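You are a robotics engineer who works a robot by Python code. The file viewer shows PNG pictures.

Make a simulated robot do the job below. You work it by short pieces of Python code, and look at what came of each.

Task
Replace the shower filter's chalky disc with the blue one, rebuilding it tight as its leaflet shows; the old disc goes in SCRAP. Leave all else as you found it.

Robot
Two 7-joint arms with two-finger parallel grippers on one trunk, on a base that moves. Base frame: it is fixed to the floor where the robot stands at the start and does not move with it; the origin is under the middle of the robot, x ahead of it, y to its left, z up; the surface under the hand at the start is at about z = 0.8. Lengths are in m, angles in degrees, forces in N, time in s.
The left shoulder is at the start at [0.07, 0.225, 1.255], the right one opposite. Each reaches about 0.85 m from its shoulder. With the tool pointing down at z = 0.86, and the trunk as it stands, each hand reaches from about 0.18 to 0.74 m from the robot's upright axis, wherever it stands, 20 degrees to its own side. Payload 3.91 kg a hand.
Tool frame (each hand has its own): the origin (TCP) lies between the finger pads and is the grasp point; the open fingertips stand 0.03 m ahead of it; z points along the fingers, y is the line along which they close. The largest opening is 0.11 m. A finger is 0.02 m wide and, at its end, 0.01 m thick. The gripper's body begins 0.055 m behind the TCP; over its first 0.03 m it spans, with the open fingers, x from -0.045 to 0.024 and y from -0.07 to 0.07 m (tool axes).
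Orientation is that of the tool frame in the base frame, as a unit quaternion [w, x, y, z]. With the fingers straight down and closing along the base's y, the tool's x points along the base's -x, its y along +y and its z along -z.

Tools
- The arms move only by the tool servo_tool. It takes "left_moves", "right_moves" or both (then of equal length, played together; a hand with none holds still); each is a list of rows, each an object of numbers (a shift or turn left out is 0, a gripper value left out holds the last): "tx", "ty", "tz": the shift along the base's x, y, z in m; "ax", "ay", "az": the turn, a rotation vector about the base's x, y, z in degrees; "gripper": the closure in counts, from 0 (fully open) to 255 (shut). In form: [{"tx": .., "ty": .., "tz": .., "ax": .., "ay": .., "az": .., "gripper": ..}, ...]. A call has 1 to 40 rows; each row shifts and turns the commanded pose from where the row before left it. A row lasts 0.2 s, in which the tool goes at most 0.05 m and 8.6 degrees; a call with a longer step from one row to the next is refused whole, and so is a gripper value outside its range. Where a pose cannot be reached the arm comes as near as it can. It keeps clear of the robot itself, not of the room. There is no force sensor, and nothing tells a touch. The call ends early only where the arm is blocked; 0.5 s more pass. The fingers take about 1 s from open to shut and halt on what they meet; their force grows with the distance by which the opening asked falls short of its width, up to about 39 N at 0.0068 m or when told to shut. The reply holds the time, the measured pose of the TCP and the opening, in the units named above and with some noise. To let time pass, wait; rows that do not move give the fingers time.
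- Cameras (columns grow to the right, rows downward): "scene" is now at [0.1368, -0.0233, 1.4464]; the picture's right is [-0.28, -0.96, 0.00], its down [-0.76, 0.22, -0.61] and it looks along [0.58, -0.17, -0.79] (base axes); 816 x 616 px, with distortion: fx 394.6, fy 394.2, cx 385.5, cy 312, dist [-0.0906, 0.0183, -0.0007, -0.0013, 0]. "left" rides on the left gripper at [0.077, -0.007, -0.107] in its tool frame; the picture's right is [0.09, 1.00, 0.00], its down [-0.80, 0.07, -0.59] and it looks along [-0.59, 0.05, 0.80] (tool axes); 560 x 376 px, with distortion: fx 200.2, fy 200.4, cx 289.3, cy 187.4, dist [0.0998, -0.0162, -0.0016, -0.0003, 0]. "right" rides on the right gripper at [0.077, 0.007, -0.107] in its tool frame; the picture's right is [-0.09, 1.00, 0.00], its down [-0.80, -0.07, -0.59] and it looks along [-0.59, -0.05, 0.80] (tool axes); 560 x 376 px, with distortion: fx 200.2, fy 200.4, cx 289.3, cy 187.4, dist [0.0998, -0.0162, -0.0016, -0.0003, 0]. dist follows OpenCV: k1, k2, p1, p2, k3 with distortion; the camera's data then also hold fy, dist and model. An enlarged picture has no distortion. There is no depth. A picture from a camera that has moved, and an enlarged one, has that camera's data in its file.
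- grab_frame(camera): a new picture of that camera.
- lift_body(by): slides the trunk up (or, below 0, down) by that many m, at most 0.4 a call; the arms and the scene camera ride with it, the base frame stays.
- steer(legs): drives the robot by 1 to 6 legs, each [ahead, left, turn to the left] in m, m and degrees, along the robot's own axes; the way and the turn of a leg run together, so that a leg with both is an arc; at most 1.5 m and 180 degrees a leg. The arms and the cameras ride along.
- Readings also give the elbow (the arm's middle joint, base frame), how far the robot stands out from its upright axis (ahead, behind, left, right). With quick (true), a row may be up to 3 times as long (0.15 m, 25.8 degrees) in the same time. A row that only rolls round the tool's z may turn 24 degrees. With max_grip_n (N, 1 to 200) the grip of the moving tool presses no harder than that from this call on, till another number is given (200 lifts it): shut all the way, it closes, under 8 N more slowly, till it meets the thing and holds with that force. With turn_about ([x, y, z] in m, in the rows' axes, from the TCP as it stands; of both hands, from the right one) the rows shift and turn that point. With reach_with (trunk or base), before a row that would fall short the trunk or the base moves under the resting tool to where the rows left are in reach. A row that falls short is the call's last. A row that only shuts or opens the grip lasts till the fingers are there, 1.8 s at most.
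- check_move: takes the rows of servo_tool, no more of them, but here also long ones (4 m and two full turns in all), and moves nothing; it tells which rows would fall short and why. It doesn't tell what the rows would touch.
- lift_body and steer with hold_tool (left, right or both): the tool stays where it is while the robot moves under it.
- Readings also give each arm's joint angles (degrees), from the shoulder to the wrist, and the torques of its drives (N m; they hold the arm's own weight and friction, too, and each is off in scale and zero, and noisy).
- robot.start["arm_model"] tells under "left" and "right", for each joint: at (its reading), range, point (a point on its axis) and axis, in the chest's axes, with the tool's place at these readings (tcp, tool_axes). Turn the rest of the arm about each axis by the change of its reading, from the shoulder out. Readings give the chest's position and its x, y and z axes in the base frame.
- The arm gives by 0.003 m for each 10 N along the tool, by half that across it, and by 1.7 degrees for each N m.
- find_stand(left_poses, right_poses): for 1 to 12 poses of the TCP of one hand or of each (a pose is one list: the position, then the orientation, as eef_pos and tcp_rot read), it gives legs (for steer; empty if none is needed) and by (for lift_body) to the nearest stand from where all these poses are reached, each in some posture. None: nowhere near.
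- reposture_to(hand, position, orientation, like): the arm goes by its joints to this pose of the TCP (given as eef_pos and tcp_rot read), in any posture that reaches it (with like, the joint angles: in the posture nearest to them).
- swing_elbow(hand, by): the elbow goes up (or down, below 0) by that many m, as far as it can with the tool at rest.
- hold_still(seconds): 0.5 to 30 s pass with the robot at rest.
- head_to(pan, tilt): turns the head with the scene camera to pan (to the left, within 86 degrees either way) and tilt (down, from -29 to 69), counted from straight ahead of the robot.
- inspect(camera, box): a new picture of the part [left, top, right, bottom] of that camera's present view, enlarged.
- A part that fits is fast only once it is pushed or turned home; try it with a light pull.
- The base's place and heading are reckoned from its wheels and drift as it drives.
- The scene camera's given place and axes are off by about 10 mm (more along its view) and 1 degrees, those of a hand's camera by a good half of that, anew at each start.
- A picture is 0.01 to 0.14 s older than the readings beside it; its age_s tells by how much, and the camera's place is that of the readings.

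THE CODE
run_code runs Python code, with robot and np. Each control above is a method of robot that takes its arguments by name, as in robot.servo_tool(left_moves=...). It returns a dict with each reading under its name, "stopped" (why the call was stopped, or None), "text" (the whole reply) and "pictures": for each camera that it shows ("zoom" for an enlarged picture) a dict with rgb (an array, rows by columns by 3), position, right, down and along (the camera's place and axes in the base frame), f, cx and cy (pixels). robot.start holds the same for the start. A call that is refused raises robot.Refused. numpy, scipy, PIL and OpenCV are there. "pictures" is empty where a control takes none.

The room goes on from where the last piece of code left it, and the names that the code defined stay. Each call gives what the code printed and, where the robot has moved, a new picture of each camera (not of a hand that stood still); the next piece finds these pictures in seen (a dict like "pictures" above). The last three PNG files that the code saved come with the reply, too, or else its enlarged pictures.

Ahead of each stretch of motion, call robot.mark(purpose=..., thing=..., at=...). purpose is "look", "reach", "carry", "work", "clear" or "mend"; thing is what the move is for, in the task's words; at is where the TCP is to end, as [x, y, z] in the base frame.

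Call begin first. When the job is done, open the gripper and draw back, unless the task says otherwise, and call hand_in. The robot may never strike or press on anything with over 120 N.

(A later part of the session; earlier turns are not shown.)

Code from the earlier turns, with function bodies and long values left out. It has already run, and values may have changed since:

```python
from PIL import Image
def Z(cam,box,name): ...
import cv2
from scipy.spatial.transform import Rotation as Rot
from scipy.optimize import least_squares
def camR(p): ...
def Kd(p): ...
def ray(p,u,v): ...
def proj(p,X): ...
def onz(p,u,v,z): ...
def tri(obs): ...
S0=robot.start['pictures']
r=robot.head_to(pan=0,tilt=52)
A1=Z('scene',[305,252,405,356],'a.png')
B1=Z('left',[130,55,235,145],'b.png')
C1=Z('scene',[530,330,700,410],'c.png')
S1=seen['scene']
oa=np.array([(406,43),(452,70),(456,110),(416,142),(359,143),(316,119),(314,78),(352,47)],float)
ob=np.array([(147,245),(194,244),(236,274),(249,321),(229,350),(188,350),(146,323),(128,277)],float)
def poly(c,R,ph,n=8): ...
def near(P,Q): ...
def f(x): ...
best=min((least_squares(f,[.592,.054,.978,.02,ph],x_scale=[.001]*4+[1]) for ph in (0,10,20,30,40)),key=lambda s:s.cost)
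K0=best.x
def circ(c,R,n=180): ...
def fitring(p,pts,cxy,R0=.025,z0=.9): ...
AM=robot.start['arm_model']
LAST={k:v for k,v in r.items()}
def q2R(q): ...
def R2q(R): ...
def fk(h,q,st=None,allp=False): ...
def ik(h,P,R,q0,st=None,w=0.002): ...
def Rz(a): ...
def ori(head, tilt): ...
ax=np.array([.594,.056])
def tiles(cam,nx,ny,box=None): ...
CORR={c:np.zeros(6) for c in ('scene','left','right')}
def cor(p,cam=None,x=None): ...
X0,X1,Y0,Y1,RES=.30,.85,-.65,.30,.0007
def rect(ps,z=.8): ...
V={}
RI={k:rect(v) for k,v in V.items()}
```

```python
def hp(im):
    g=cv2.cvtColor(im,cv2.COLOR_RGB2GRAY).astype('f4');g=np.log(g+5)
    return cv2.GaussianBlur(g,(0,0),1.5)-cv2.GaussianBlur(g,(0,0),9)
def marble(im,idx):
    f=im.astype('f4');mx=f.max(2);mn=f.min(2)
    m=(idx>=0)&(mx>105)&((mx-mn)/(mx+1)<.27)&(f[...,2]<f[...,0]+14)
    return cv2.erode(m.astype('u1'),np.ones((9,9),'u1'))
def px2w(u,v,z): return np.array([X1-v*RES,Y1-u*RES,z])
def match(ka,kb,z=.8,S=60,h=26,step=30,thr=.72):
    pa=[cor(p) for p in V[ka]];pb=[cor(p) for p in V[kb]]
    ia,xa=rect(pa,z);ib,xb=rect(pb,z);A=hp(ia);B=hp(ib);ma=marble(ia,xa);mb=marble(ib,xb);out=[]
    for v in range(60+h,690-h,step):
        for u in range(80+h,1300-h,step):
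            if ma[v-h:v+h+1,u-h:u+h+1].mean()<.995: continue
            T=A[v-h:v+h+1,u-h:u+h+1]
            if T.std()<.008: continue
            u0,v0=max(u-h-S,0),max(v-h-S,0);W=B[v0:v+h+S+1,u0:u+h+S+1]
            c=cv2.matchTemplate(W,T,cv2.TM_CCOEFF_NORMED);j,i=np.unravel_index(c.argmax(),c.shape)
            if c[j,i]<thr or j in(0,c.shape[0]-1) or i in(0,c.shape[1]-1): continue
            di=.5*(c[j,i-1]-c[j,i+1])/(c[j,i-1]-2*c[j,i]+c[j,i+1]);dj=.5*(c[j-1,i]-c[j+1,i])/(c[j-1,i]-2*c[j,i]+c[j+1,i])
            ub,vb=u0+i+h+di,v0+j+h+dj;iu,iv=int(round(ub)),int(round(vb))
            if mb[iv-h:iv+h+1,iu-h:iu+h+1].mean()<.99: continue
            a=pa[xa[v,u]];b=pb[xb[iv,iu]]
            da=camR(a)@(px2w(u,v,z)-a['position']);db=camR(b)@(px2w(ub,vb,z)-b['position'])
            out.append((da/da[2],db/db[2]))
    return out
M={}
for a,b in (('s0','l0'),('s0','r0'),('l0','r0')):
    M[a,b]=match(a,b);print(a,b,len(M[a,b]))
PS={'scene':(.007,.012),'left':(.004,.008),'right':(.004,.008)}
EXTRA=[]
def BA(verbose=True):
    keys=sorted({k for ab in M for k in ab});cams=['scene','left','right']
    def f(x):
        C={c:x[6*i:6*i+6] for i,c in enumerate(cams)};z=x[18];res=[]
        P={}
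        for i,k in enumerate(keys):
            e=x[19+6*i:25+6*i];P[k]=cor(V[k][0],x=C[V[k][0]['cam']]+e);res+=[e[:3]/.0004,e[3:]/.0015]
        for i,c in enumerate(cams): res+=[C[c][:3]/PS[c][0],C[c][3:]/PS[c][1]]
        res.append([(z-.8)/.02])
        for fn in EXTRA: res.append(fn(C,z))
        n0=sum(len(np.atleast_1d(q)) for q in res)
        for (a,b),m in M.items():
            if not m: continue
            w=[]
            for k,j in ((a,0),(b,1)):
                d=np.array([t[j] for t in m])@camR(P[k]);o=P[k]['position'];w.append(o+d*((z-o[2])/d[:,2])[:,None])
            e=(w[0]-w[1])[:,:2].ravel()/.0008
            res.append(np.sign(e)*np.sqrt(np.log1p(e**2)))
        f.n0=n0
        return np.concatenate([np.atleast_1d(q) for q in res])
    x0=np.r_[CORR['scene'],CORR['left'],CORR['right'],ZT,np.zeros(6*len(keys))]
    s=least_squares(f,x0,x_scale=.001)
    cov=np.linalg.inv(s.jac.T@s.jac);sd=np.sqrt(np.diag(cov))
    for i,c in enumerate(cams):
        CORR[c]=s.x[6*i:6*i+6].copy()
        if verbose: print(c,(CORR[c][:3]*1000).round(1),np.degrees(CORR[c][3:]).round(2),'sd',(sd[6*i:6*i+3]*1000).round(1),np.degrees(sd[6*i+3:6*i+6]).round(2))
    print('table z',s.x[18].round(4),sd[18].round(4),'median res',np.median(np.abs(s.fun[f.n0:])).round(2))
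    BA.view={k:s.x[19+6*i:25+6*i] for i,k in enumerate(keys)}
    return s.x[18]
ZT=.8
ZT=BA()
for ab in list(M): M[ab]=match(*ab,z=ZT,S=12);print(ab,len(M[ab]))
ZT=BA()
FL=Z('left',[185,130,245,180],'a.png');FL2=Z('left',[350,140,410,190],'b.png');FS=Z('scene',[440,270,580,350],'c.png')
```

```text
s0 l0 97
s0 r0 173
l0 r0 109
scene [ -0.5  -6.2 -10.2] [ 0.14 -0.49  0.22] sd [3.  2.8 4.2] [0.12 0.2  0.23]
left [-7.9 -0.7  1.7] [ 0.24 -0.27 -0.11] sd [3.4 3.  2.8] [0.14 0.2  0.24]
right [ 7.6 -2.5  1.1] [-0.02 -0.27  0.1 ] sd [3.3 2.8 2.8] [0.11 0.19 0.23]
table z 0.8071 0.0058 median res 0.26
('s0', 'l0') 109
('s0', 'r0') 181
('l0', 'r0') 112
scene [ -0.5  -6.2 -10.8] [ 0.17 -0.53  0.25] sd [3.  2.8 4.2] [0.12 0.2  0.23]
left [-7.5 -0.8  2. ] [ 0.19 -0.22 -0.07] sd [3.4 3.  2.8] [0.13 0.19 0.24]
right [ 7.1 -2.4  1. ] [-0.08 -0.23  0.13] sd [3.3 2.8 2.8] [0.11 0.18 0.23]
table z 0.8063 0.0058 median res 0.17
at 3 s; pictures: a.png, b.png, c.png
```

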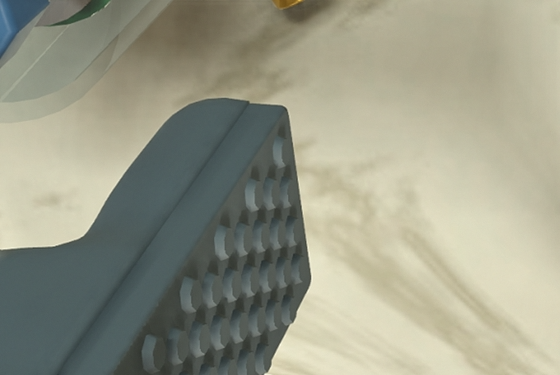

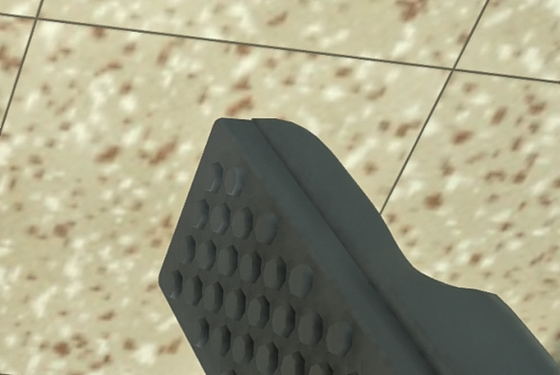

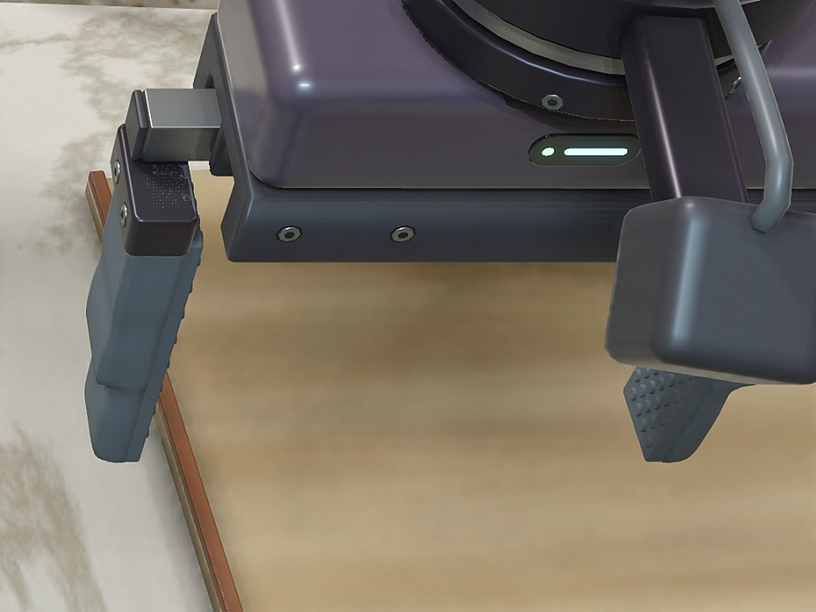

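```python
FR=Z('right',[170,150,230,200],'a.png');FR2=Z('right',[335,140,395,190],'b.png')
FS2=Z('scene',[110,150,260,230],'c.png')
for p,c in((FL,'left'),(FL2,'left'),(FR,'right'),(FR2,'right'),(FS,'scene'),(FS2,'scene')): p['cam']=c
rr=robot.grab_frame(camera='left');print(rr.keys())
def pose(h,st=None):
    st=st or LAST;return np.array(st[h+'_eef_pos']),q2R(st[h+'_tcp_rot'])
PL0=pose('left');PR0=pose('right')
print(LAST['time_s'],PL0,PR0)
for p,P in((FL,PL0),(FL2,PL0),(FR,PR0),(FR2,PR0),(FS,PR0),(FS2,PL0)):
    print(proj(cor(p),[P[0]+P[1]@np.array([sx*.01,sy*.055,.03]) for sy in(-1,1) for sx in(1,-1)]).round(0).tolist())
```

```text
dict_keys(['stopped', 'text', 'taken', 'pictures'])
2.9 (array([0.5388, 0.2487, 1.1867]), array([[-1.   , -0.   , -0.002],
       [ 0.   ,  1.   , -0.002],
       [ 0.002, -0.002, -1.   ]])) (array([ 0.4165, -0.1538,  1.0862]), array([[-1.   ,  0.002, -0.002],
       [ 0.002,  1.   ,  0.   ],
       [ 0.002, -0.   , -1.   ]]))
[[352.0, 96.0], [371.0, 278.0], [1484.0, 186.0], [1419.0, 354.0]]
[[-875.0, 20.0], [-856.0, 203.0], [260.0, 111.0], [195.0, 280.0]]
[[316.0, 77.0], [377.0, 242.0], [1436.0, -7.0], [1415.0, 170.0]]
[[-909.0, 153.0], [-848.0, 317.0], [209.0, 69.0], [188.0, 245.0]]
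[[634.0, 476.0], [611.0, 401.0], [130.0, 472.0], [119.0, 398.0]]
[[636.0, 419.0], [656.0, 368.0], [179.0, 416.0], [211.0, 365.0]]
at 3 s; pictures: a.png, b.png, c.png
```

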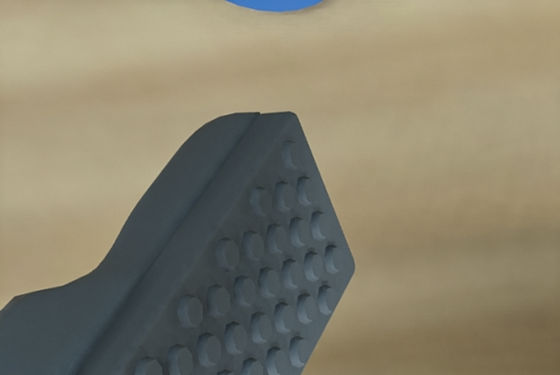

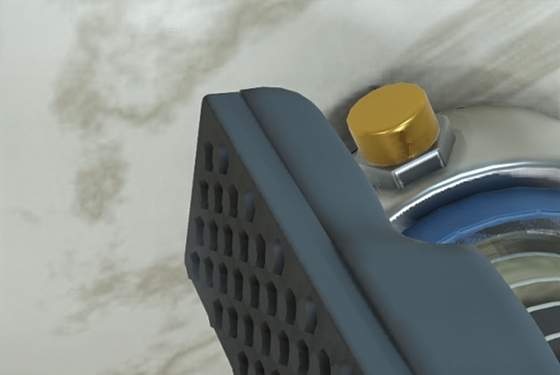

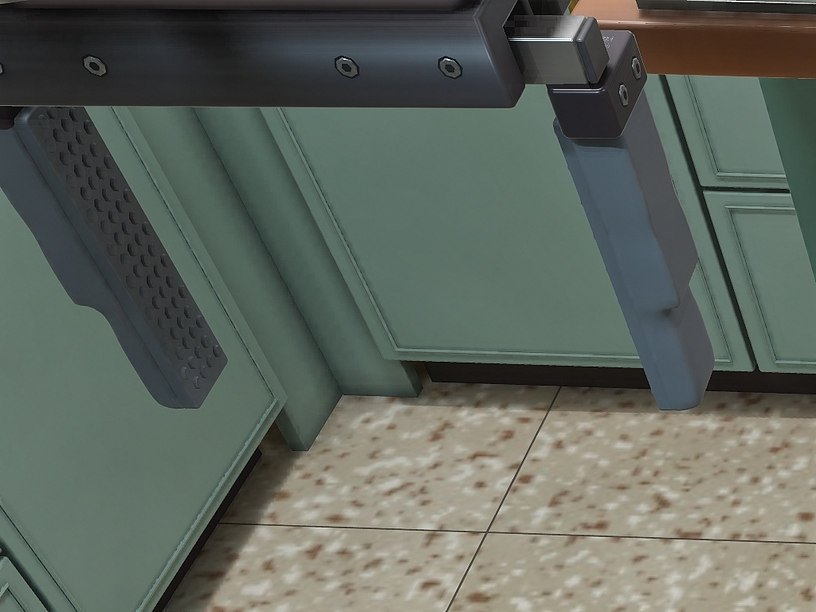

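```python
TIP=[(FL,PL0,1,-1,(288,105)),(FL,PL0,-1,-1,(312,279)),(FL2,PL0,1,1,(218,118)),(FL2,PL0,-1,1,(158,281)),
(FR,PR0,1,-1,(295,111)),(FR,PR0,-1,-1,(356,267)),(FR2,PR0,1,1,(204,94)),(FR2,PR0,-1,1,(184,262)),
(FS,PR0,1,1,(139,462)),(FS,PR0,1,-1,(645,462)),(FS,PR0,-1,-1,(623,391)),
(FS2,PL0,1,1,(199,409)),(FS2,PL0,-1,1,(229,361)),(FS2,PL0,1,-1,(660,410))]
def tipres(C,z):
    out=[]
    for p,P,sx,sy,uv in TIP:
        q=cor(p,x=C[p['cam']]);X=P[0]+P[1]@np.array([sx*.0098,sy*.055,.0298]);c=camR(q)@(X-q['position'])
        out.append((c[:2]-c[2]*np.array([uv[0]-q['cx'],uv[1]-q['cy']])/q['f'])/(.0005 if p['cam']!='scene' else .001))
    return np.concatenate(out)
EXTRA[:]=[tipres]
ZT=BA();print(tipres(CORR,ZT).round(1))
A1['cam']='scene';B1['cam']='left';C1['cam']='scene'
a1,b1=cor(A1),cor(B1)
def f(x): 
    Vv=poly(x[:3],x[3],x[4]);return np.r_[near(oa,proj(a1,Vv)),near(ob,proj(b1,Vv))]
s=least_squares(f,K0,x_scale=[.001]*4+[1]);print(s.x,np.abs(s.fun).max());K0=s.x
RINGS=[('green top',[(306,212),(330,258),(398,282),(470,250),(484,205)],.027,.92),
 ('green bot',[(309,245),(340,287),(400,308),(470,277)],.027,.9),
 ('orange top',[(313,270),(345,308),(402,329),(470,298)],.027,.9),
 ('orange bot',[(318,298),(350,336),(404,353),(470,323)],.027,.88),
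 ('black top',[(321,320),(350,354),(405,373),(470,345)],.027,.88),
 ('black bot',[(325,348),(352,378),(406,396),(470,368)],.027,.86),
 ('chalk top',[(328,368),(355,398),(407,415),(470,387)],.027,.85),
 ('chalk bot',[(332,395),(358,421),(408,438),(470,410)],.027,.84),
 ('plate top',[(315,197),(345,242),(395,255),(450,238),(473,195)],.024,.93),
 ('bowl top',[(263,135),(290,78),(345,50),(470,65),(513,125)],.036,.96),
 ('blue ring',[(291,385),(330,455),(410,478),(490,447),(527,385)],.038,.84),
 ('base',[(271,415),(310,490),(400,520),(510,480),(553,410)],.046,.83)]
for nm,pts,R0,z0 in RINGS: print(nm,fitring(a1,pts,K0[:2],R0,z0))
print('port near',tri([(a1,500,567),(b1,255,49)]))
```

```text
scene [ -3.9  -3.8 -12.8] [ 0.14 -0.53  0.23] sd [1.2 0.9 0.7] [0.1  0.12 0.08]
left [-2.3 -1.4  4.2] [ 0.22 -0.19 -0.11] sd [0.4 0.4 0.6] [0.13 0.11 0.1 ]
right [ 8.4 -5.   2.9] [-0.07 -0.2   0.06] sd [0.4 0.4 0.6] [0.1  0.11 0.1 ]
table z 0.7988 0.0011 median res 0.17
[ 0.2 -0.9  0.3  0.4 -0.2 -0.4 -0.5  0.5  0.2 -1.2  0.4 -0.2 -0.2  0.2 -0.2  1.2  1.  -0.3  0.1  0.3 -0.1 -0.1 -0.  -0.1  0.1 -0.4 -1.6  0.3]
[ 0.5975  0.057   0.9802  0.0212 28.2787] 3.4725700253809464
green top (array([0.027 , 0.9287]), np.float64(4.123088639544044))
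green bot (array([0.0266, 0.9162]), np.float64(4.9103147693769635))
orange top (array([0.0263, 0.9059]), np.float64(5.569980830862161))
orange bot (array([0.026 , 0.8931]), np.float64(3.8053713061247816))
black top (array([0.0259, 0.8827]), np.float64(4.292551146946544))
black bot (array([0.0259, 0.8706]), np.float64(3.203857036992456))
chalk top (array([0.0258, 0.8602]), np.float64(2.680343909648759))
chalk bot (array([0.0258, 0.8478]), np.float64(2.6010227170674853))
plate top (array([0.0237, 0.9367]), np.float64(2.887456926126095))
bowl top (array([0.0365, 0.9644]), np.float64(1.7827337280584092))
blue ring (array([0.0391, 0.8439]), np.float64(1.6529962736953387))
base (array([0.0474, 0.8316]), np.float64(2.9690643024431225))
port near (array([0.5393, 0.026 , 0.8194]), [0.0006, 0.0006])
at 3 s; pictures: none, as the robot has not moved
```

```python
AX=np.array([.597,.0565])
def cnt(w): return float(np.clip(255*(1-w/.11),0,255))
CMD={'left':dict(p=np.array([.5388,.2486,1.1868]),h=180.,t=0.),'right':dict(p=np.array([.4163,-.1537,1.0864]),h=180.,t=0.)}
def plan(h,wps,vmax=.04,amax=8.3,n=None,blend=.02,ease=True):
    # wps: list of (pos,head,tilt); returns list of (pos,head,tilt) per row, corners rounded
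    c=CMD[h];W=np.array([np.r_[c['p'],c['h'],c['t']]]+[np.r_[w[0],w[1],w[2]] for w in wps],float)
    pts=[W[0]]
    for i in range(1,len(W)):
        if i<len(W)-1 and blend>0:
            la=np.linalg.norm(W[i,:3]-W[i-1,:3]);lb=np.linalg.norm(W[i+1,:3]-W[i,:3])
            a=W[i]+(W[i-1]-W[i])*min(.45,blend/max(la,1e-6));b=W[i]+(W[i+1]-W[i])*min(.45,blend/max(lb,1e-6))
            pts+=[pts[-1]+(a-pts[-1])*s for s in np.linspace(0,1,30)[1:]]
            pts+=[(1-s)**2*a+2*s*(1-s)*W[i]+s*s*b for s in np.linspace(0,1,12)[1:]]
        else: pts+=[pts[-1]+(W[i]-pts[-1])*s for s in np.linspace(0,1,30)[1:]]
    pts=np.array(pts);d=np.diff(pts,axis=0)
    cost=np.maximum(np.linalg.norm(d[:,:3],axis=1)/vmax,np.hypot(d[:,3],d[:,4])/amax)+1e-9
    S=np.r_[0,np.cumsum(cost)];m=max(1,int(np.ceil(S[-1])))
    while True:
        m=max(m,n or 0);w=np.ones(m)
        if ease and m>=3: w[0]=w[-1]=.5
        if S[-1]/w.sum()<=1.0001: break
        m+=1
    s=np.cumsum(w)/w.sum()*S[-1]
    return [(np.array([np.interp(x,S,pts[:,j]) for j in range(3)]),np.interp(x,S,pts[:,3]),np.interp(x,S,pts[:,4])) for x in s]
def rows(h,path,grip=None):
    c=CMD[h];p=c['p'];R=ori(c['h'],c['t']);out=[]
    for i,(P,hd,t) in enumerate(path):
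        R2=ori(hd,t);a=np.degrees(Rot.from_matrix(R2@R.T).as_rotvec());d=P-p
        row={k:round(float(v),6) for k,v in zip(('tx','ty','tz','ax','ay','az'),np.r_[d,a])}
        if grip and i in grip: row['gripper']=grip[i]
        out.append(row);p=P;R=R2
    return out
def show(r):
    global LAST
    LAST={k:v for k,v in r.items() if k not in('pictures',)}
    if r.get('stopped'): print('STOPPED',r['stopped']);print(r['text'])
    for h in('left','right'):
        p,R=pose(h);c=CMD[h];e=np.degrees(Rot.from_matrix(R@ori(c['h'],c['t']).T).as_rotvec())
        print(h[0].upper(),p,'err',((p-c['p'])*1000).round(1),e.round(1),'w',r[h+'_grip_width'],'q',r[h+'_joint angles'],'tq',r[h+'_joint torques'][4:])
    print(' t',r['time_s'],'chest z',r['chest position'][2])
def run(left=None,right=None,gl=None,gr=None,check=False,quiet=False,**kw):
    P={'left':left,'right':right};G={'left':gl,'right':gr}
    n=max(len(p) for p in P.values() if p is not None);a={}
    for h,p in P.items():
        if p is not None:
            p=list(p)+[p[-1]]*(n-len(p));a[h+'_moves']=rows(h,p,G[h])
    if check: print(n,robot.check_move(**a)['text']);return
    r=robot.servo_tool(**a,**kw)
    for h,p in P.items():
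        if p is not None: CMD[h]=dict(p=np.array(p[-1][0]),h=float(p[-1][1]),t=float(p[-1][2]))
    if quiet and not r.get('stopped'):
        global LAST;LAST={k:v for k,v in r.items() if k!='pictures'}
    else: show(r)
    return r
def here(h,n=1): c=CMD[h];return [(c['p'].copy(),c['h'],c['t'])]*n
HH,HT=395.,63.
RH=ori(HH,HT);HOLD=np.r_[AX,.8215]-RH[:,2]*.018
PRE=HOLD-RH[:,2]*.075
print(HOLD,PRE)
pr=plan('right',[(np.array([.45,-.10,.99]),340,35),(PRE,HH,HT)],blend=.05)
pl=plan('left',[(np.r_[AX,1.05],-129.2,0)])
print(len(pr),len(pl))
run(left=pl,right=pr,check=True)
s1=cor(S1,'scene');l0=cor(S0['left'],'left')
print('shelf',[onz(s1,u,v,z) for u,v in((226,141),(400,146)) for z in(1.0,1.05,1.1)], [onz(l0,40,262,z) for z in (1.0,1.05,1.1)])
```

```text
[0.5839 0.0473 0.8297] [0.5291 0.009  0.8637]
29 39
39 every row is in reach
shelf [array([0.981 , 0.3629, 1.    ]), array([0.8889, 0.3238, 1.05  ]), array([0.7969, 0.2847, 1.1   ]), array([ 0.9559, -0.0342,  1.    ]), array([ 0.8666, -0.03  ,  1.05  ]), array([ 0.7773, -0.0258,  1.1   ])] [array([ 0.9259, -0.2599,  1.    ]), array([ 0.8461, -0.1737,  1.05  ]), array([ 0.7664, -0.0875,  1.1   ])]
at 3 s; pictures: scene
```

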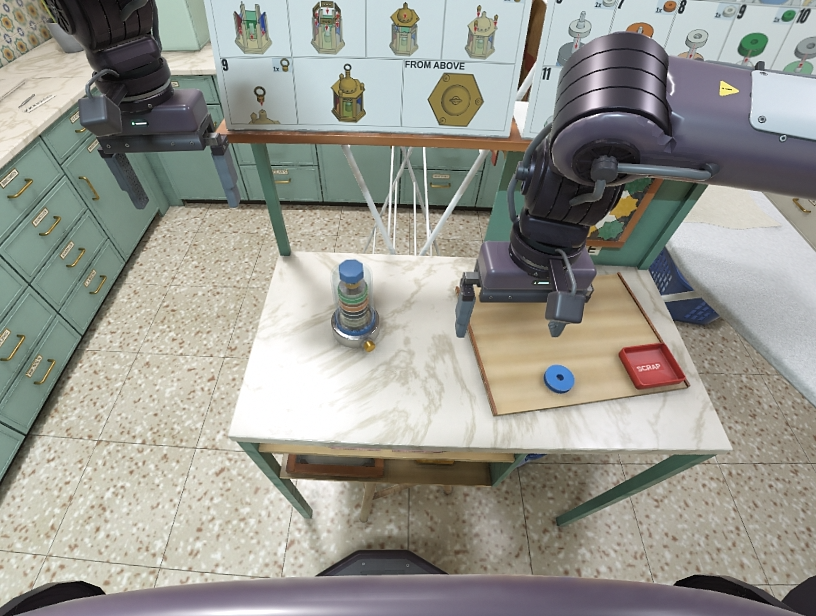

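```python
robot.mark(purpose='reach',thing='shower filter base and bowl knob',at=list(map(float,HOLD)))
pr=plan('right',[(np.array([.45,-.10,.99]),340,35),(PRE,HH,HT)],blend=.05,n=36)
r=run(left=pl,right=pr,gl={20:cnt(.062)})
```

```text
L [0.5952 0.0554 1.0508] err [-1.8 -1.1  0.8] [ 0.  -0.1 -0.2] w 0.0617 q [118.9, 0.9, -134.1, 66.7, -60.1, 42.7, -153.4] tq [-0.01, 0.24, 0.08]
R [0.5259 0.0108 0.8632] err [-3.2  1.8 -0.5] [ 0.   0.1 -0.3] w 0.1099 q [86.9, 18.3, -146.5, 98.4, 29.9, -41.5, -79.4] tq [1.42, 0.05, -0.04]
 t 11.9 chest z 1.2544
at 12 s; pictures: scene, right, left
```

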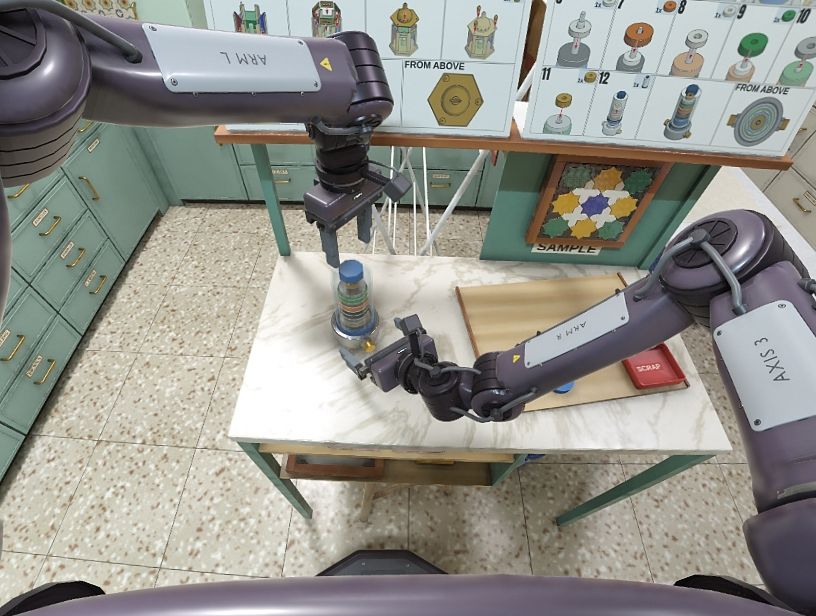

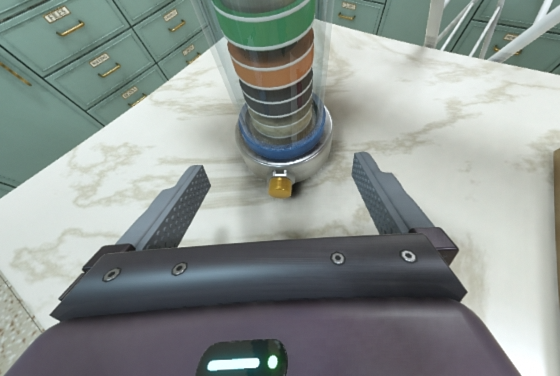

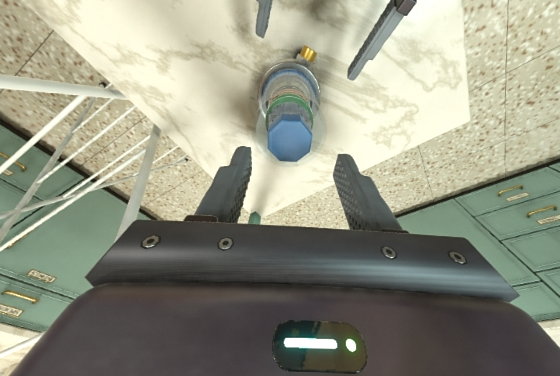

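```python
Z('scene',[530,55,720,150],'a.png')
V['l1']=tiles('left',3,2,(60,0,500,220))
V['r1']=tiles('right',3,2,(0,30,560,260))
L1=Z('left',[230,35,350,175],'b.png');L1['cam']='left'
R1=Z('right',[170,0,400,210],'c.png');R1['cam']='right'
for ab in (('s0','l1'),('s0','r1'),('l0','l1'),('r0','l1'),('r0','r1'),('l0','r1'),('l1','r1')):
    M[ab]=match(*ab,z=ZT,S=15);print(ab,len(M[ab]))
ZT=BA()
for k,v in BA.view.items(): print(k,(v[:3]*1000).round(1),np.degrees(v[3:]).round(2))
```

```text
('s0', 'l1') 49
('s0', 'r1') 48
('l0', 'l1') 48
('r0', 'l1') 74
('r0', 'r1') 68
('l0', 'r1') 42
('l1', 'r1') 53
scene [ -4.3  -3.7 -12.6] [ 0.13 -0.57  0.21] sd [0.8 0.7 0.6] [0.08 0.08 0.07]
left [-2.4 -1.4  4.2] [ 0.24 -0.19 -0.18] sd [0.3 0.3 0.5] [0.08 0.08 0.08]
right [ 8.6 -5.1  3. ] [-0.05 -0.1   0.04] sd [0.3 0.3 0.5] [0.06 0.07 0.08]
table z 0.7992 0.0006 median res 0.18
l0 [-0.2  0.1  0. ] [0.03 0.01 0.03]
l1 [-0.1  0.1 -0. ] [ 0.01  0.02 -0.04]
r0 [-0.  -0.1 -0.3] [-0.01 -0.05  0.01]
r1 [-0.2  0.   0.3] [0.   0.09 0.03]
s0 [0.1 0.  0.2] [ 0.03 -0.07 -0.03]
at 12 s; pictures: a.png, b.png, c.png
```

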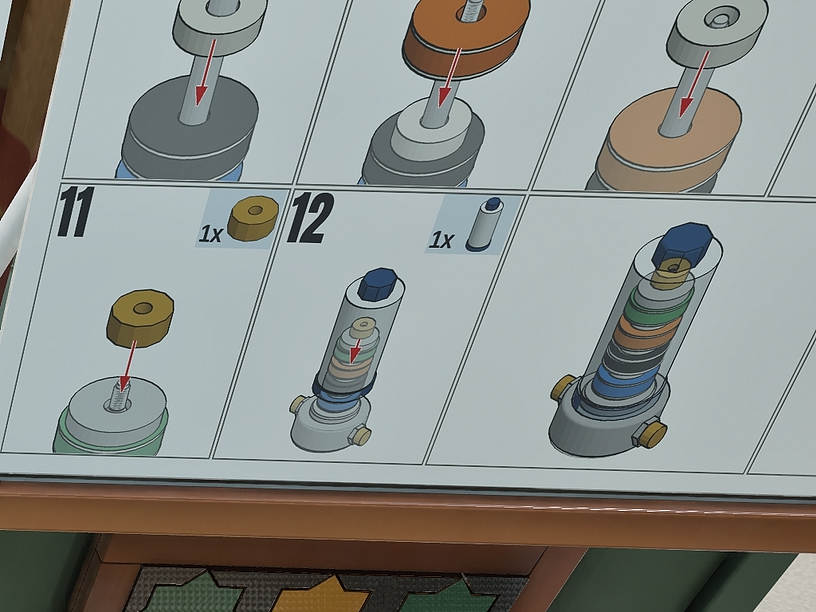

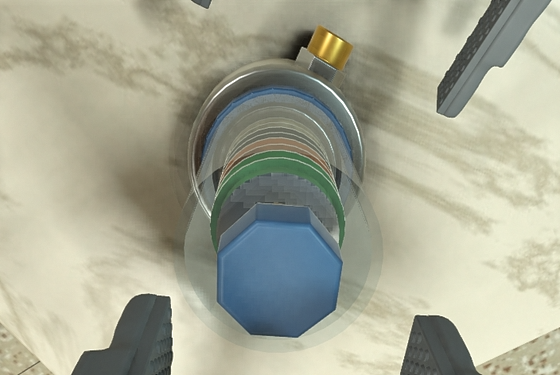

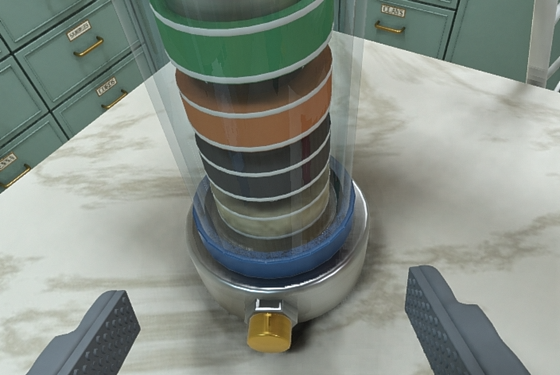

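```python
oc=np.array([(256,222),(309,223),(342,259),(336,308),(297,337),(252,335),(217,304),(218,255)],float)
a1,b1,l1,r1=cor(A1),cor(B1),cor(L1),cor(R1)
def f(x): 
    Vv=poly(x[:3],x[3],x[4]);return np.r_[near(oa,proj(a1,Vv))*.5,near(ob,proj(b1,Vv)),near(oc,proj(l1,Vv))]
s=least_squares(f,K0,x_scale=[.001]*4+[1]);print(s.x,np.abs(s.fun).max());K0=s.x
def overlay(p,curves,name,sc=2,col=(255,0,255)):
    im=cv2.resize(p['rgb'],None,fx=sc,fy=sc,interpolation=cv2.INTER_CUBIC).copy()
    for C in curves:
        for u,v in proj(p,C):
            if abs(u)<5000 and abs(v)<5000: cv2.circle(im,(int(round((u+.5)*sc-.5)),int(round((v+.5)*sc-.5))),1,col,-1)
    Image.fromarray(im).save(name)
AX=K0[:2].copy()
cs=[circ(np.r_[AX,z],R,90) for z,R in((.9287,.026),(.9162,.026),(.9059,.026),(.8931,.026),(.8827,.026),(.8706,.026),(.8602,.026),(.8478,.026),(.8439,.039),(.828,.0474),(.803,.0474),(.9644,.0365))]
overlay(r1,cs,'a.png');overlay(l1,cs[:1]+cs[-4:],'b.png')
```

```text
[ 0.5978  0.0562  0.9786  0.0214 29.0706] 4.802387359084378
at 12 s; pictures: a.png, b.png
```

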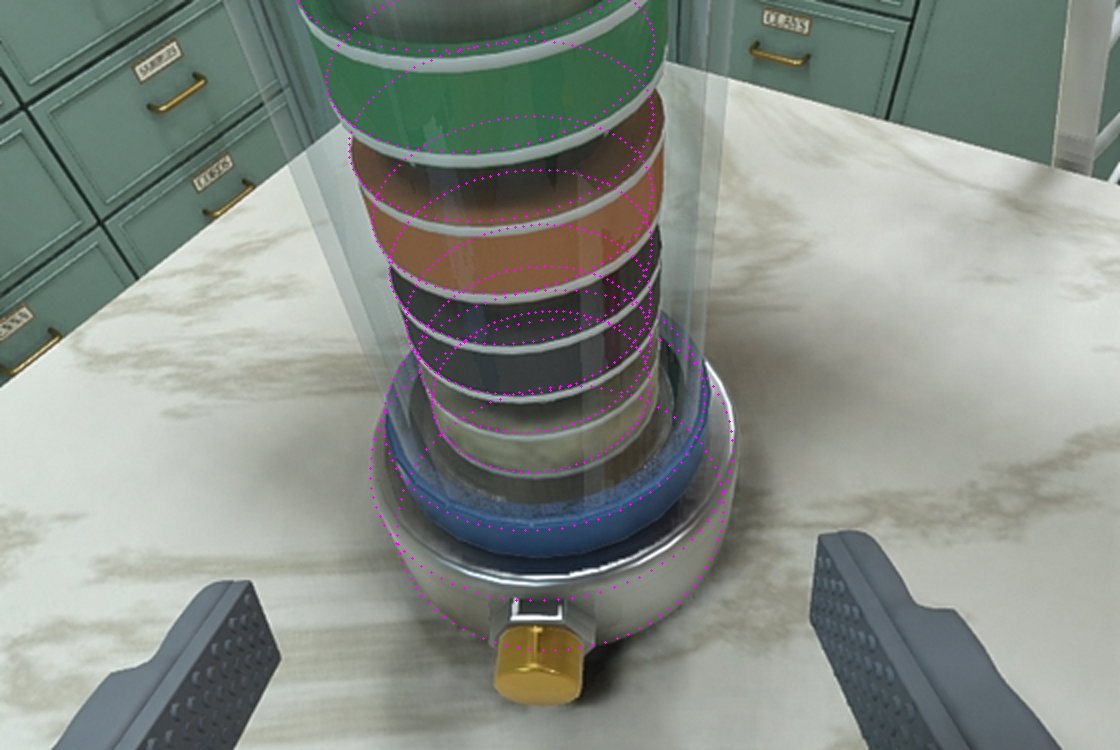

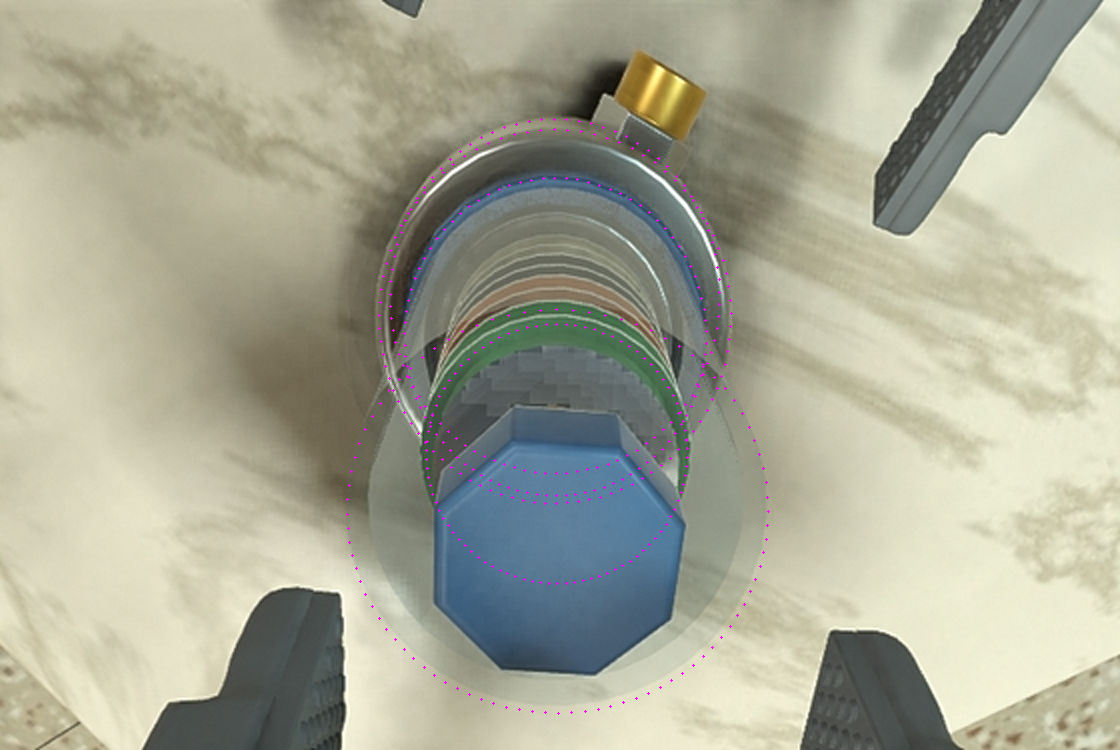

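```python
def sync(*hs):
    for h in hs: CMD[h]['p']=pose(h)[0].copy()
sync('left','right')
HOLD=np.r_[AX,.8215]-RH[:,2]*.018
pr=plan('right',[(HOLD,HH,HT)],vmax=.02)
pl=plan('left',[(np.r_[AX,1.03],-128.6,0),(np.r_[AX,.996],-128.6,0)],vmax=.015)
r=run(left=pl,right=pr)
Z('right',[150,40,430,260],'a.png');Z('scene',[290,220,470,400],'b.png')
```

```text
L [0.5975 0.0555 0.9963] err [-0.3 -0.7  0.3] [ 0.1  0.  -0.2] w 0.0617 q [112.7, 0.3, -134.9, 65.1, -56.8, 38.4, -151.7] tq [-0.16, 0.19, 0.07]
R [0.5854 0.0456 0.8297] err [ 0.7 -1.4  0. ] [ 0.   0.1 -0.3] w 0.1099 q [72.5, 17.5, -128.3, 79.8, 19.8, -30.7, -85.3] tq [1.59, -0.02, 0.06]
 t 14.0 chest z 1.2528
at 14 s; pictures: scene, right, left, a.png, b.png
```

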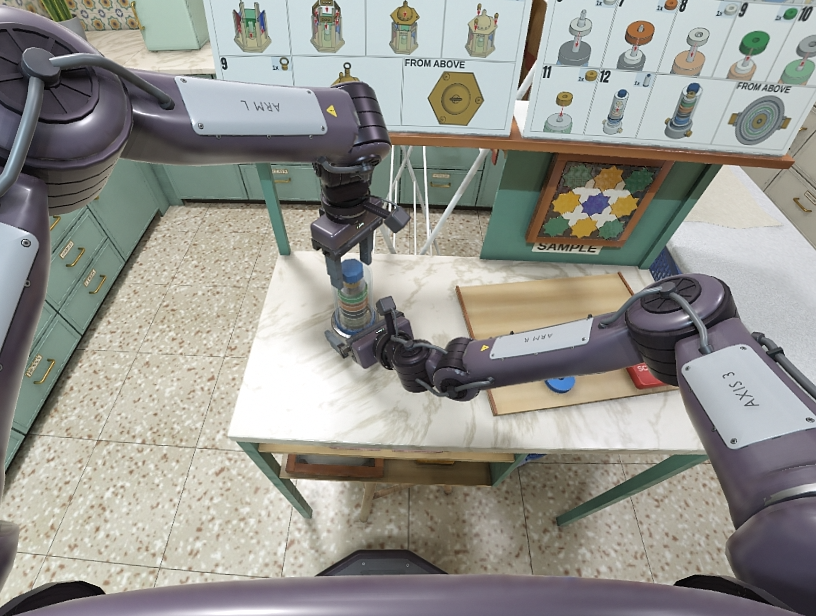

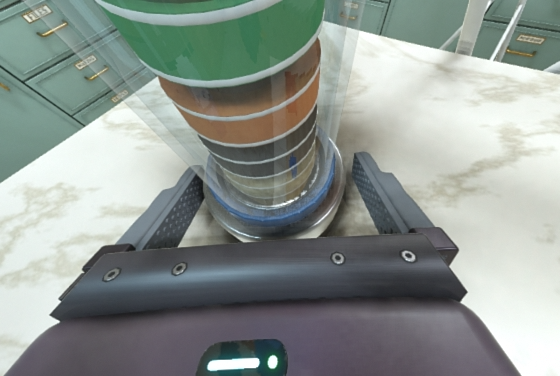

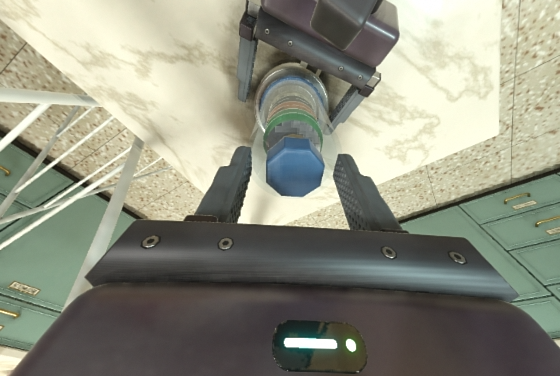

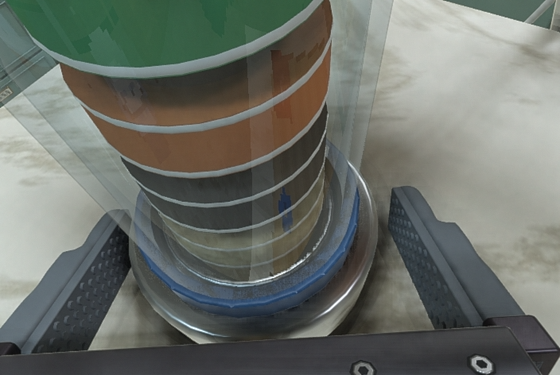

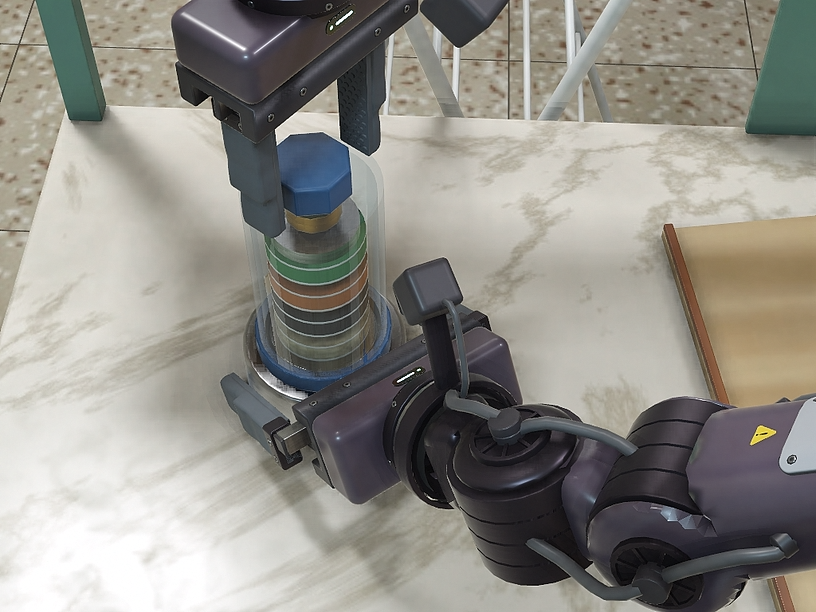

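```python
sync('left','right')
pr=[(HOLD,HH,HT)]*2;pl=[(np.r_[AX,.996],-128.6,0)]*2
r=run(left=pl,right=pr,gr={1:255})
r=run(left=here('left',1),gl={0:255})
L2=Z('left',[230,85,350,215],'a.png');L2['cam']='left'
R2=Z('right',[170,110,390,260],'b.png');R2['cam']='right'
```

```text
L [0.5971 0.0546 0.9961] err [-0.7 -1.6  0.1] [ 0.1  0.  -0.2] w 0.0617 q [112.4, 0.3, -135.1, 64.8, -56.7, 38.3, -151.8] tq [-0.05, 0.16, 0.12]
R [0.5861 0.046  0.8288] err [ 1.4 -1.  -0.9] [0.2 0.2 0.2] w 0.0938 q [70.9, 18.0, -126.4, 79.2, 19.6, -29.5, -87.1] tq [1.88, -0.15, -0.08]
 t 15.4 chest z 1.2552
L [0.597  0.0549 0.9958] err [-0.8 -1.3 -0.2] [ 0.   0.3 -0.2] w 0.0422 q [112.3, 0.1, -135.2, 64.5, -56.7, 38.6, -151.9] tq [0.45, 0.04, 0.09]
R [0.5861 0.046  0.8288] err [ 1.4 -1.  -0.9] [0.1 0.3 0.2] w 0.0938 q [70.9, 18.0, -126.4, 79.1, 19.5, -29.4, -87.1] tq [1.87, -0.03, -0.03]
 t 16.8 chest z 1.2551
at 17 s; pictures: scene, right, left, a.png, b.png
```

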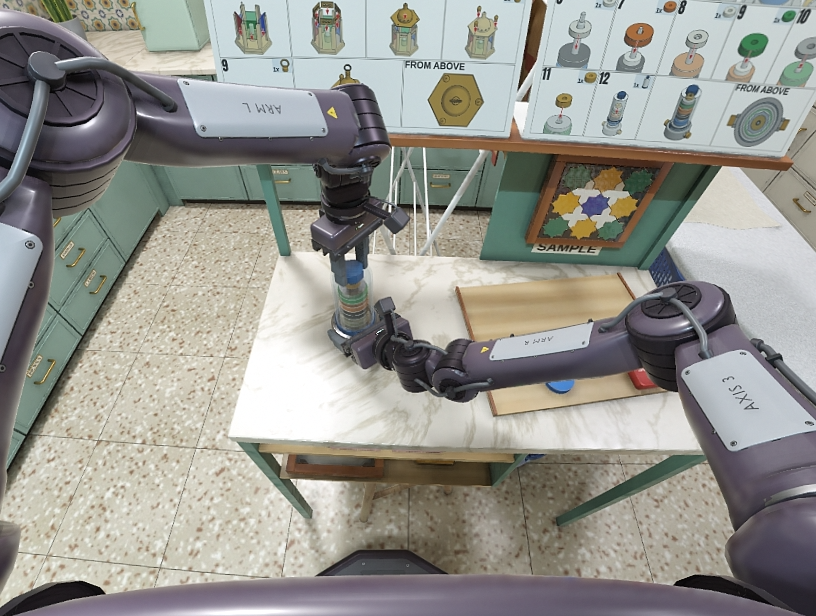

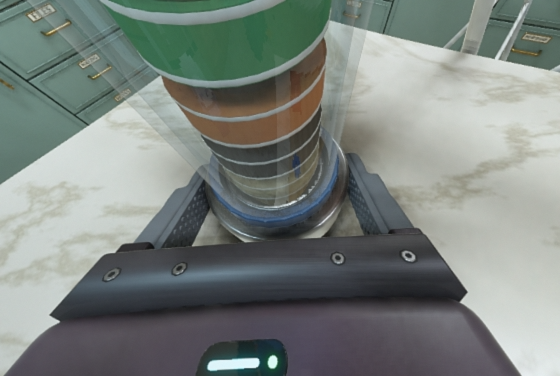

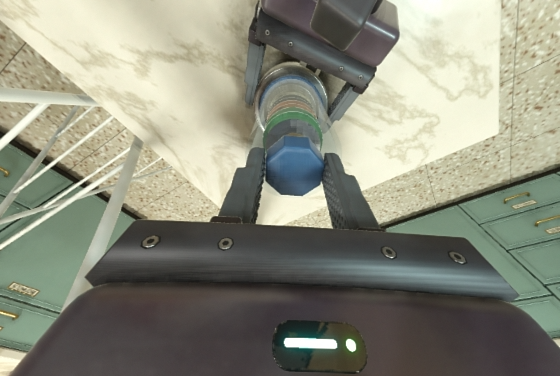

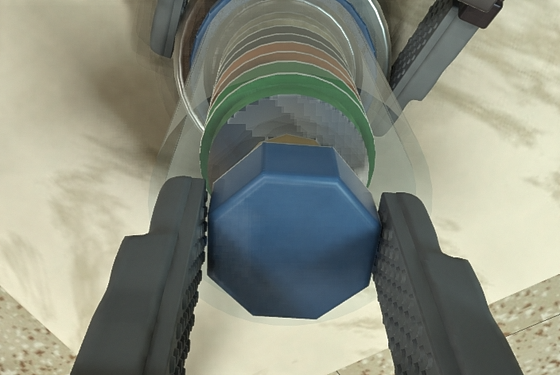

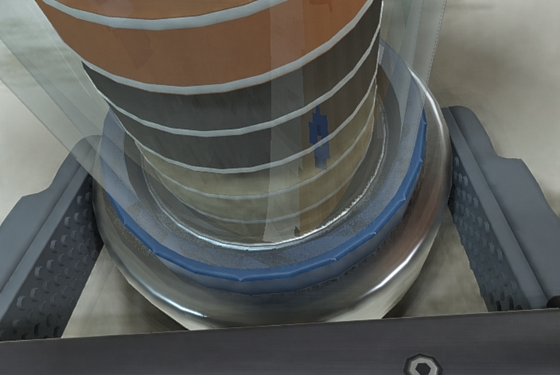

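```python
def roll(h,deg,dz=0.,step=20.,ease=True,dxy=(0,0)):
    c=CMD[h];m=max(1,int(np.ceil(abs(deg)/step))+(1 if ease and abs(deg)>2*step else 0));w=np.ones(m)
    if ease and m>=3: w[0]=w[-1]=.5
    s=np.cumsum(w)/w.sum()
    return [(c['p']+np.array([dxy[0],dxy[1],dz])*x,c['h']+deg*x,c['t']) for x in s]
robot.mark(purpose='work',thing='filter bowl (unscrew)',at=[float(AX[0]),float(AX[1]),.998])
r=run(left=roll('left',45,dz=.0003,step=8))
Z('scene',[290,220,470,400],'a.png');Z('right',[170,110,390,260],'b.png')
```

```text
L [0.5976 0.0547 0.9962] err [-0.2 -1.5 -0.1] [-0.3  0.2  0.1] w 0.0422 q [107.5, 2.5, -125.6, 60.5, -67.2, 31.9, -114.6] tq [0.08, -0.27, 0.14]
R [0.586  0.0458 0.8288] err [ 1.3 -1.2 -0.9] [0.1 0.3 0.3] w 0.0938 q [71.0, 18.0, -126.5, 79.1, 19.4, -29.1, -87.1] tq [1.63, -0.06, 0.09]
 t 18.6 chest z 1.2552
at 19 s; pictures: scene, left, a.png, b.png
```

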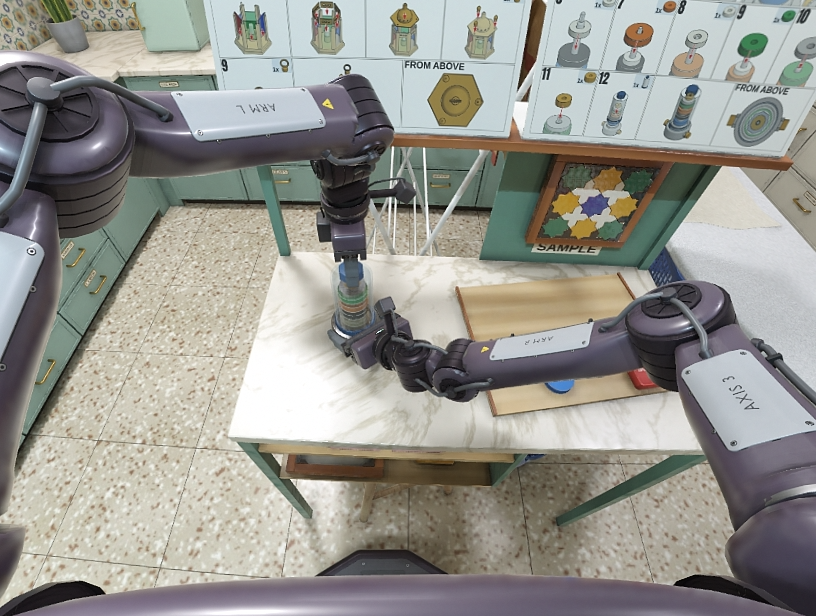

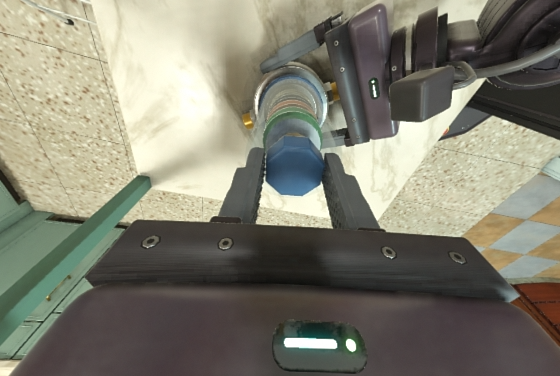

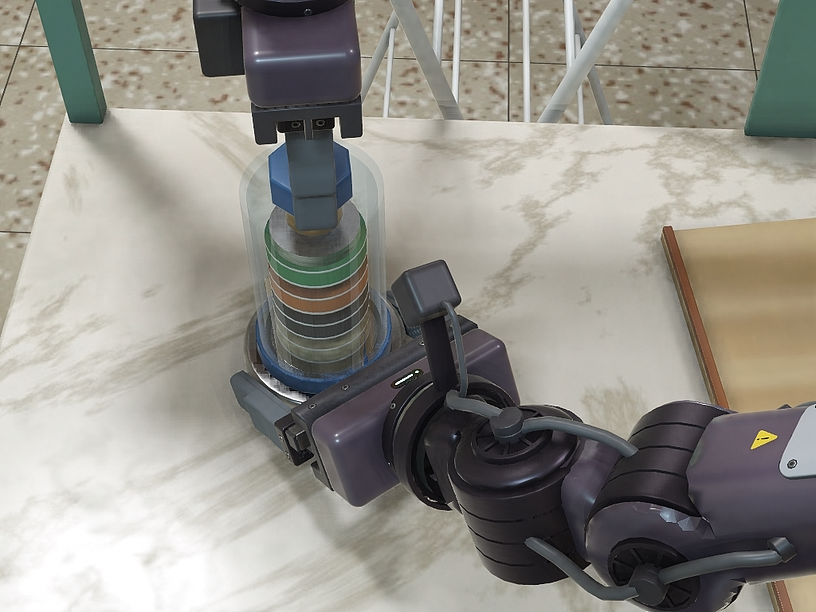

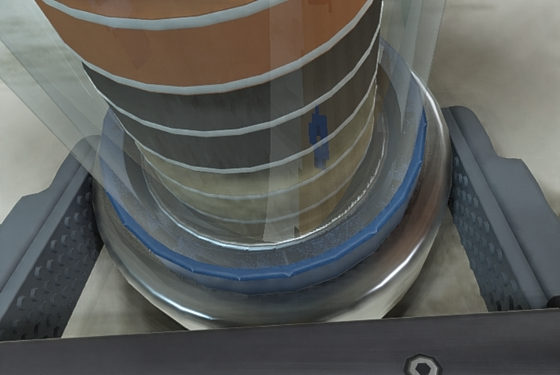

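```python
try:
    r=run(left=roll('left',270,dz=.002,step=20))
except robot.Refused as e:
    print('refused',e)
R3=Z('right',[170,110,390,260],'b.png');R3['cam']='right'
L3=Z('left',[230,85,350,215],'a.png');L3['cam']='left'
```

```text
L [0.598  0.0559 0.9986] err [ 0.2 -0.3  0.3] [ 0.2  0.1 -0.3] w 0.0422 q [103.7, 4.1, -116.9, 57.5, -75.3, 25.2, 149.6] tq [0.47, -0.3, 0.11]
R [0.5861 0.0459 0.8288] err [ 1.4 -1.1 -0.9] [0.1 0.2 0. ] w 0.0938 q [71.2, 18.2, -126.3, 79.5, 19.2, -29.4, -87.0] tq [1.72, 0.02, 0.07]
 t 22.1 chest z 1.254
at 22 s; pictures: scene, left, b.png, a.png
```

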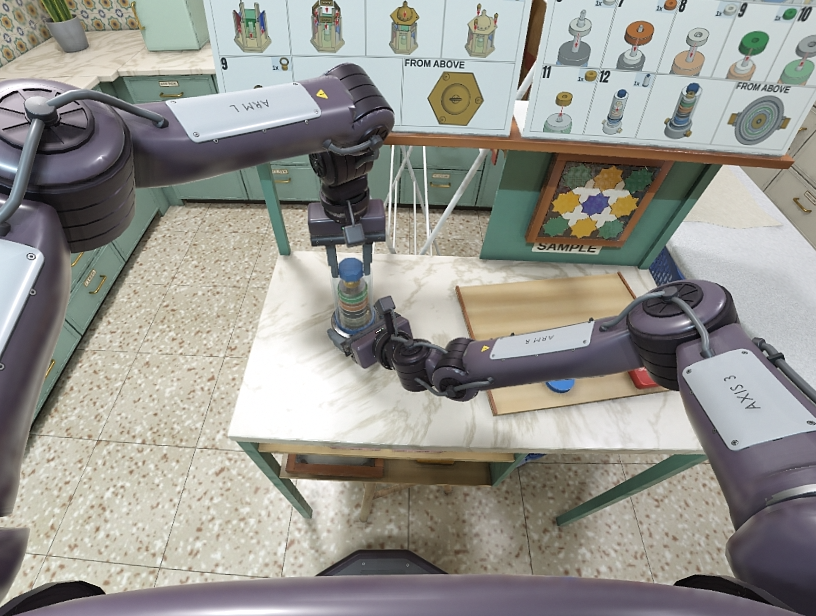

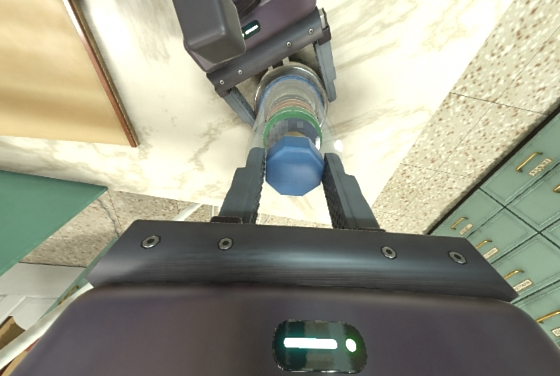

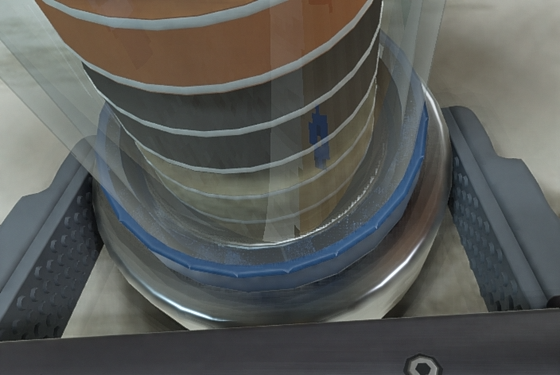

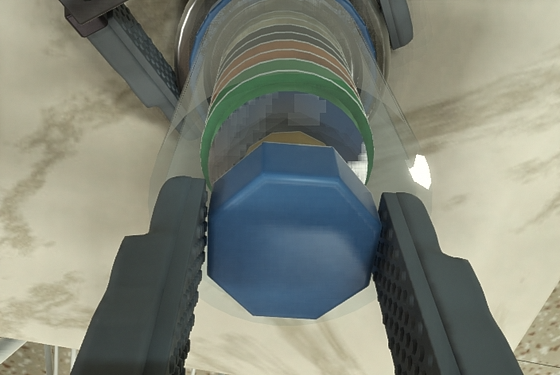

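```python
def shift(h,d,n=1):
    c=CMD[h];return [(c['p']+np.array(d)*(i+1)/n,c['h'],c['t']) for i in range(n)]
print(LAST['left_joint torques'],LAST['right_joint torques'])
r=run(left=shift('left',[0,0,.003],2))
print(LAST['left_joint torques'],LAST['right_joint torques'])
R4=Z('right',[170,110,390,260],'b.png');R4['cam']='right'
```

```text
[19.2, 2.9, 7.13, -3.6, 0.47, -0.3, 0.11] [15.16, -0.46, 7.01, 0.07, 1.72, 0.02, 0.07]
L [0.598  0.0559 0.9986] err [ 0.2 -0.3 -2.7] [ 0.2  0.2 -0.2] w 0.0422 q [103.7, 4.2, -116.8, 57.7, -75.3, 25.1, 149.7] tq [0.15, -0.37, 0.22]
R [0.5861 0.0459 0.8288] err [ 1.4 -1.1 -0.9] [0.1 0.2 0. ] w 0.0938 q [71.2, 18.2, -126.3, 79.6, 19.3, -29.5, -87.1] tq [1.73, -0.05, -0.06]
 t 22.7 chest z 1.253
[21.45, 4.78, 8.43, -3.22, 0.15, -0.37, 0.22] [14.96, 0.54, 6.71, -0.19, 1.73, -0.05, -0.06]
at 23 s; pictures: scene, b.png
```

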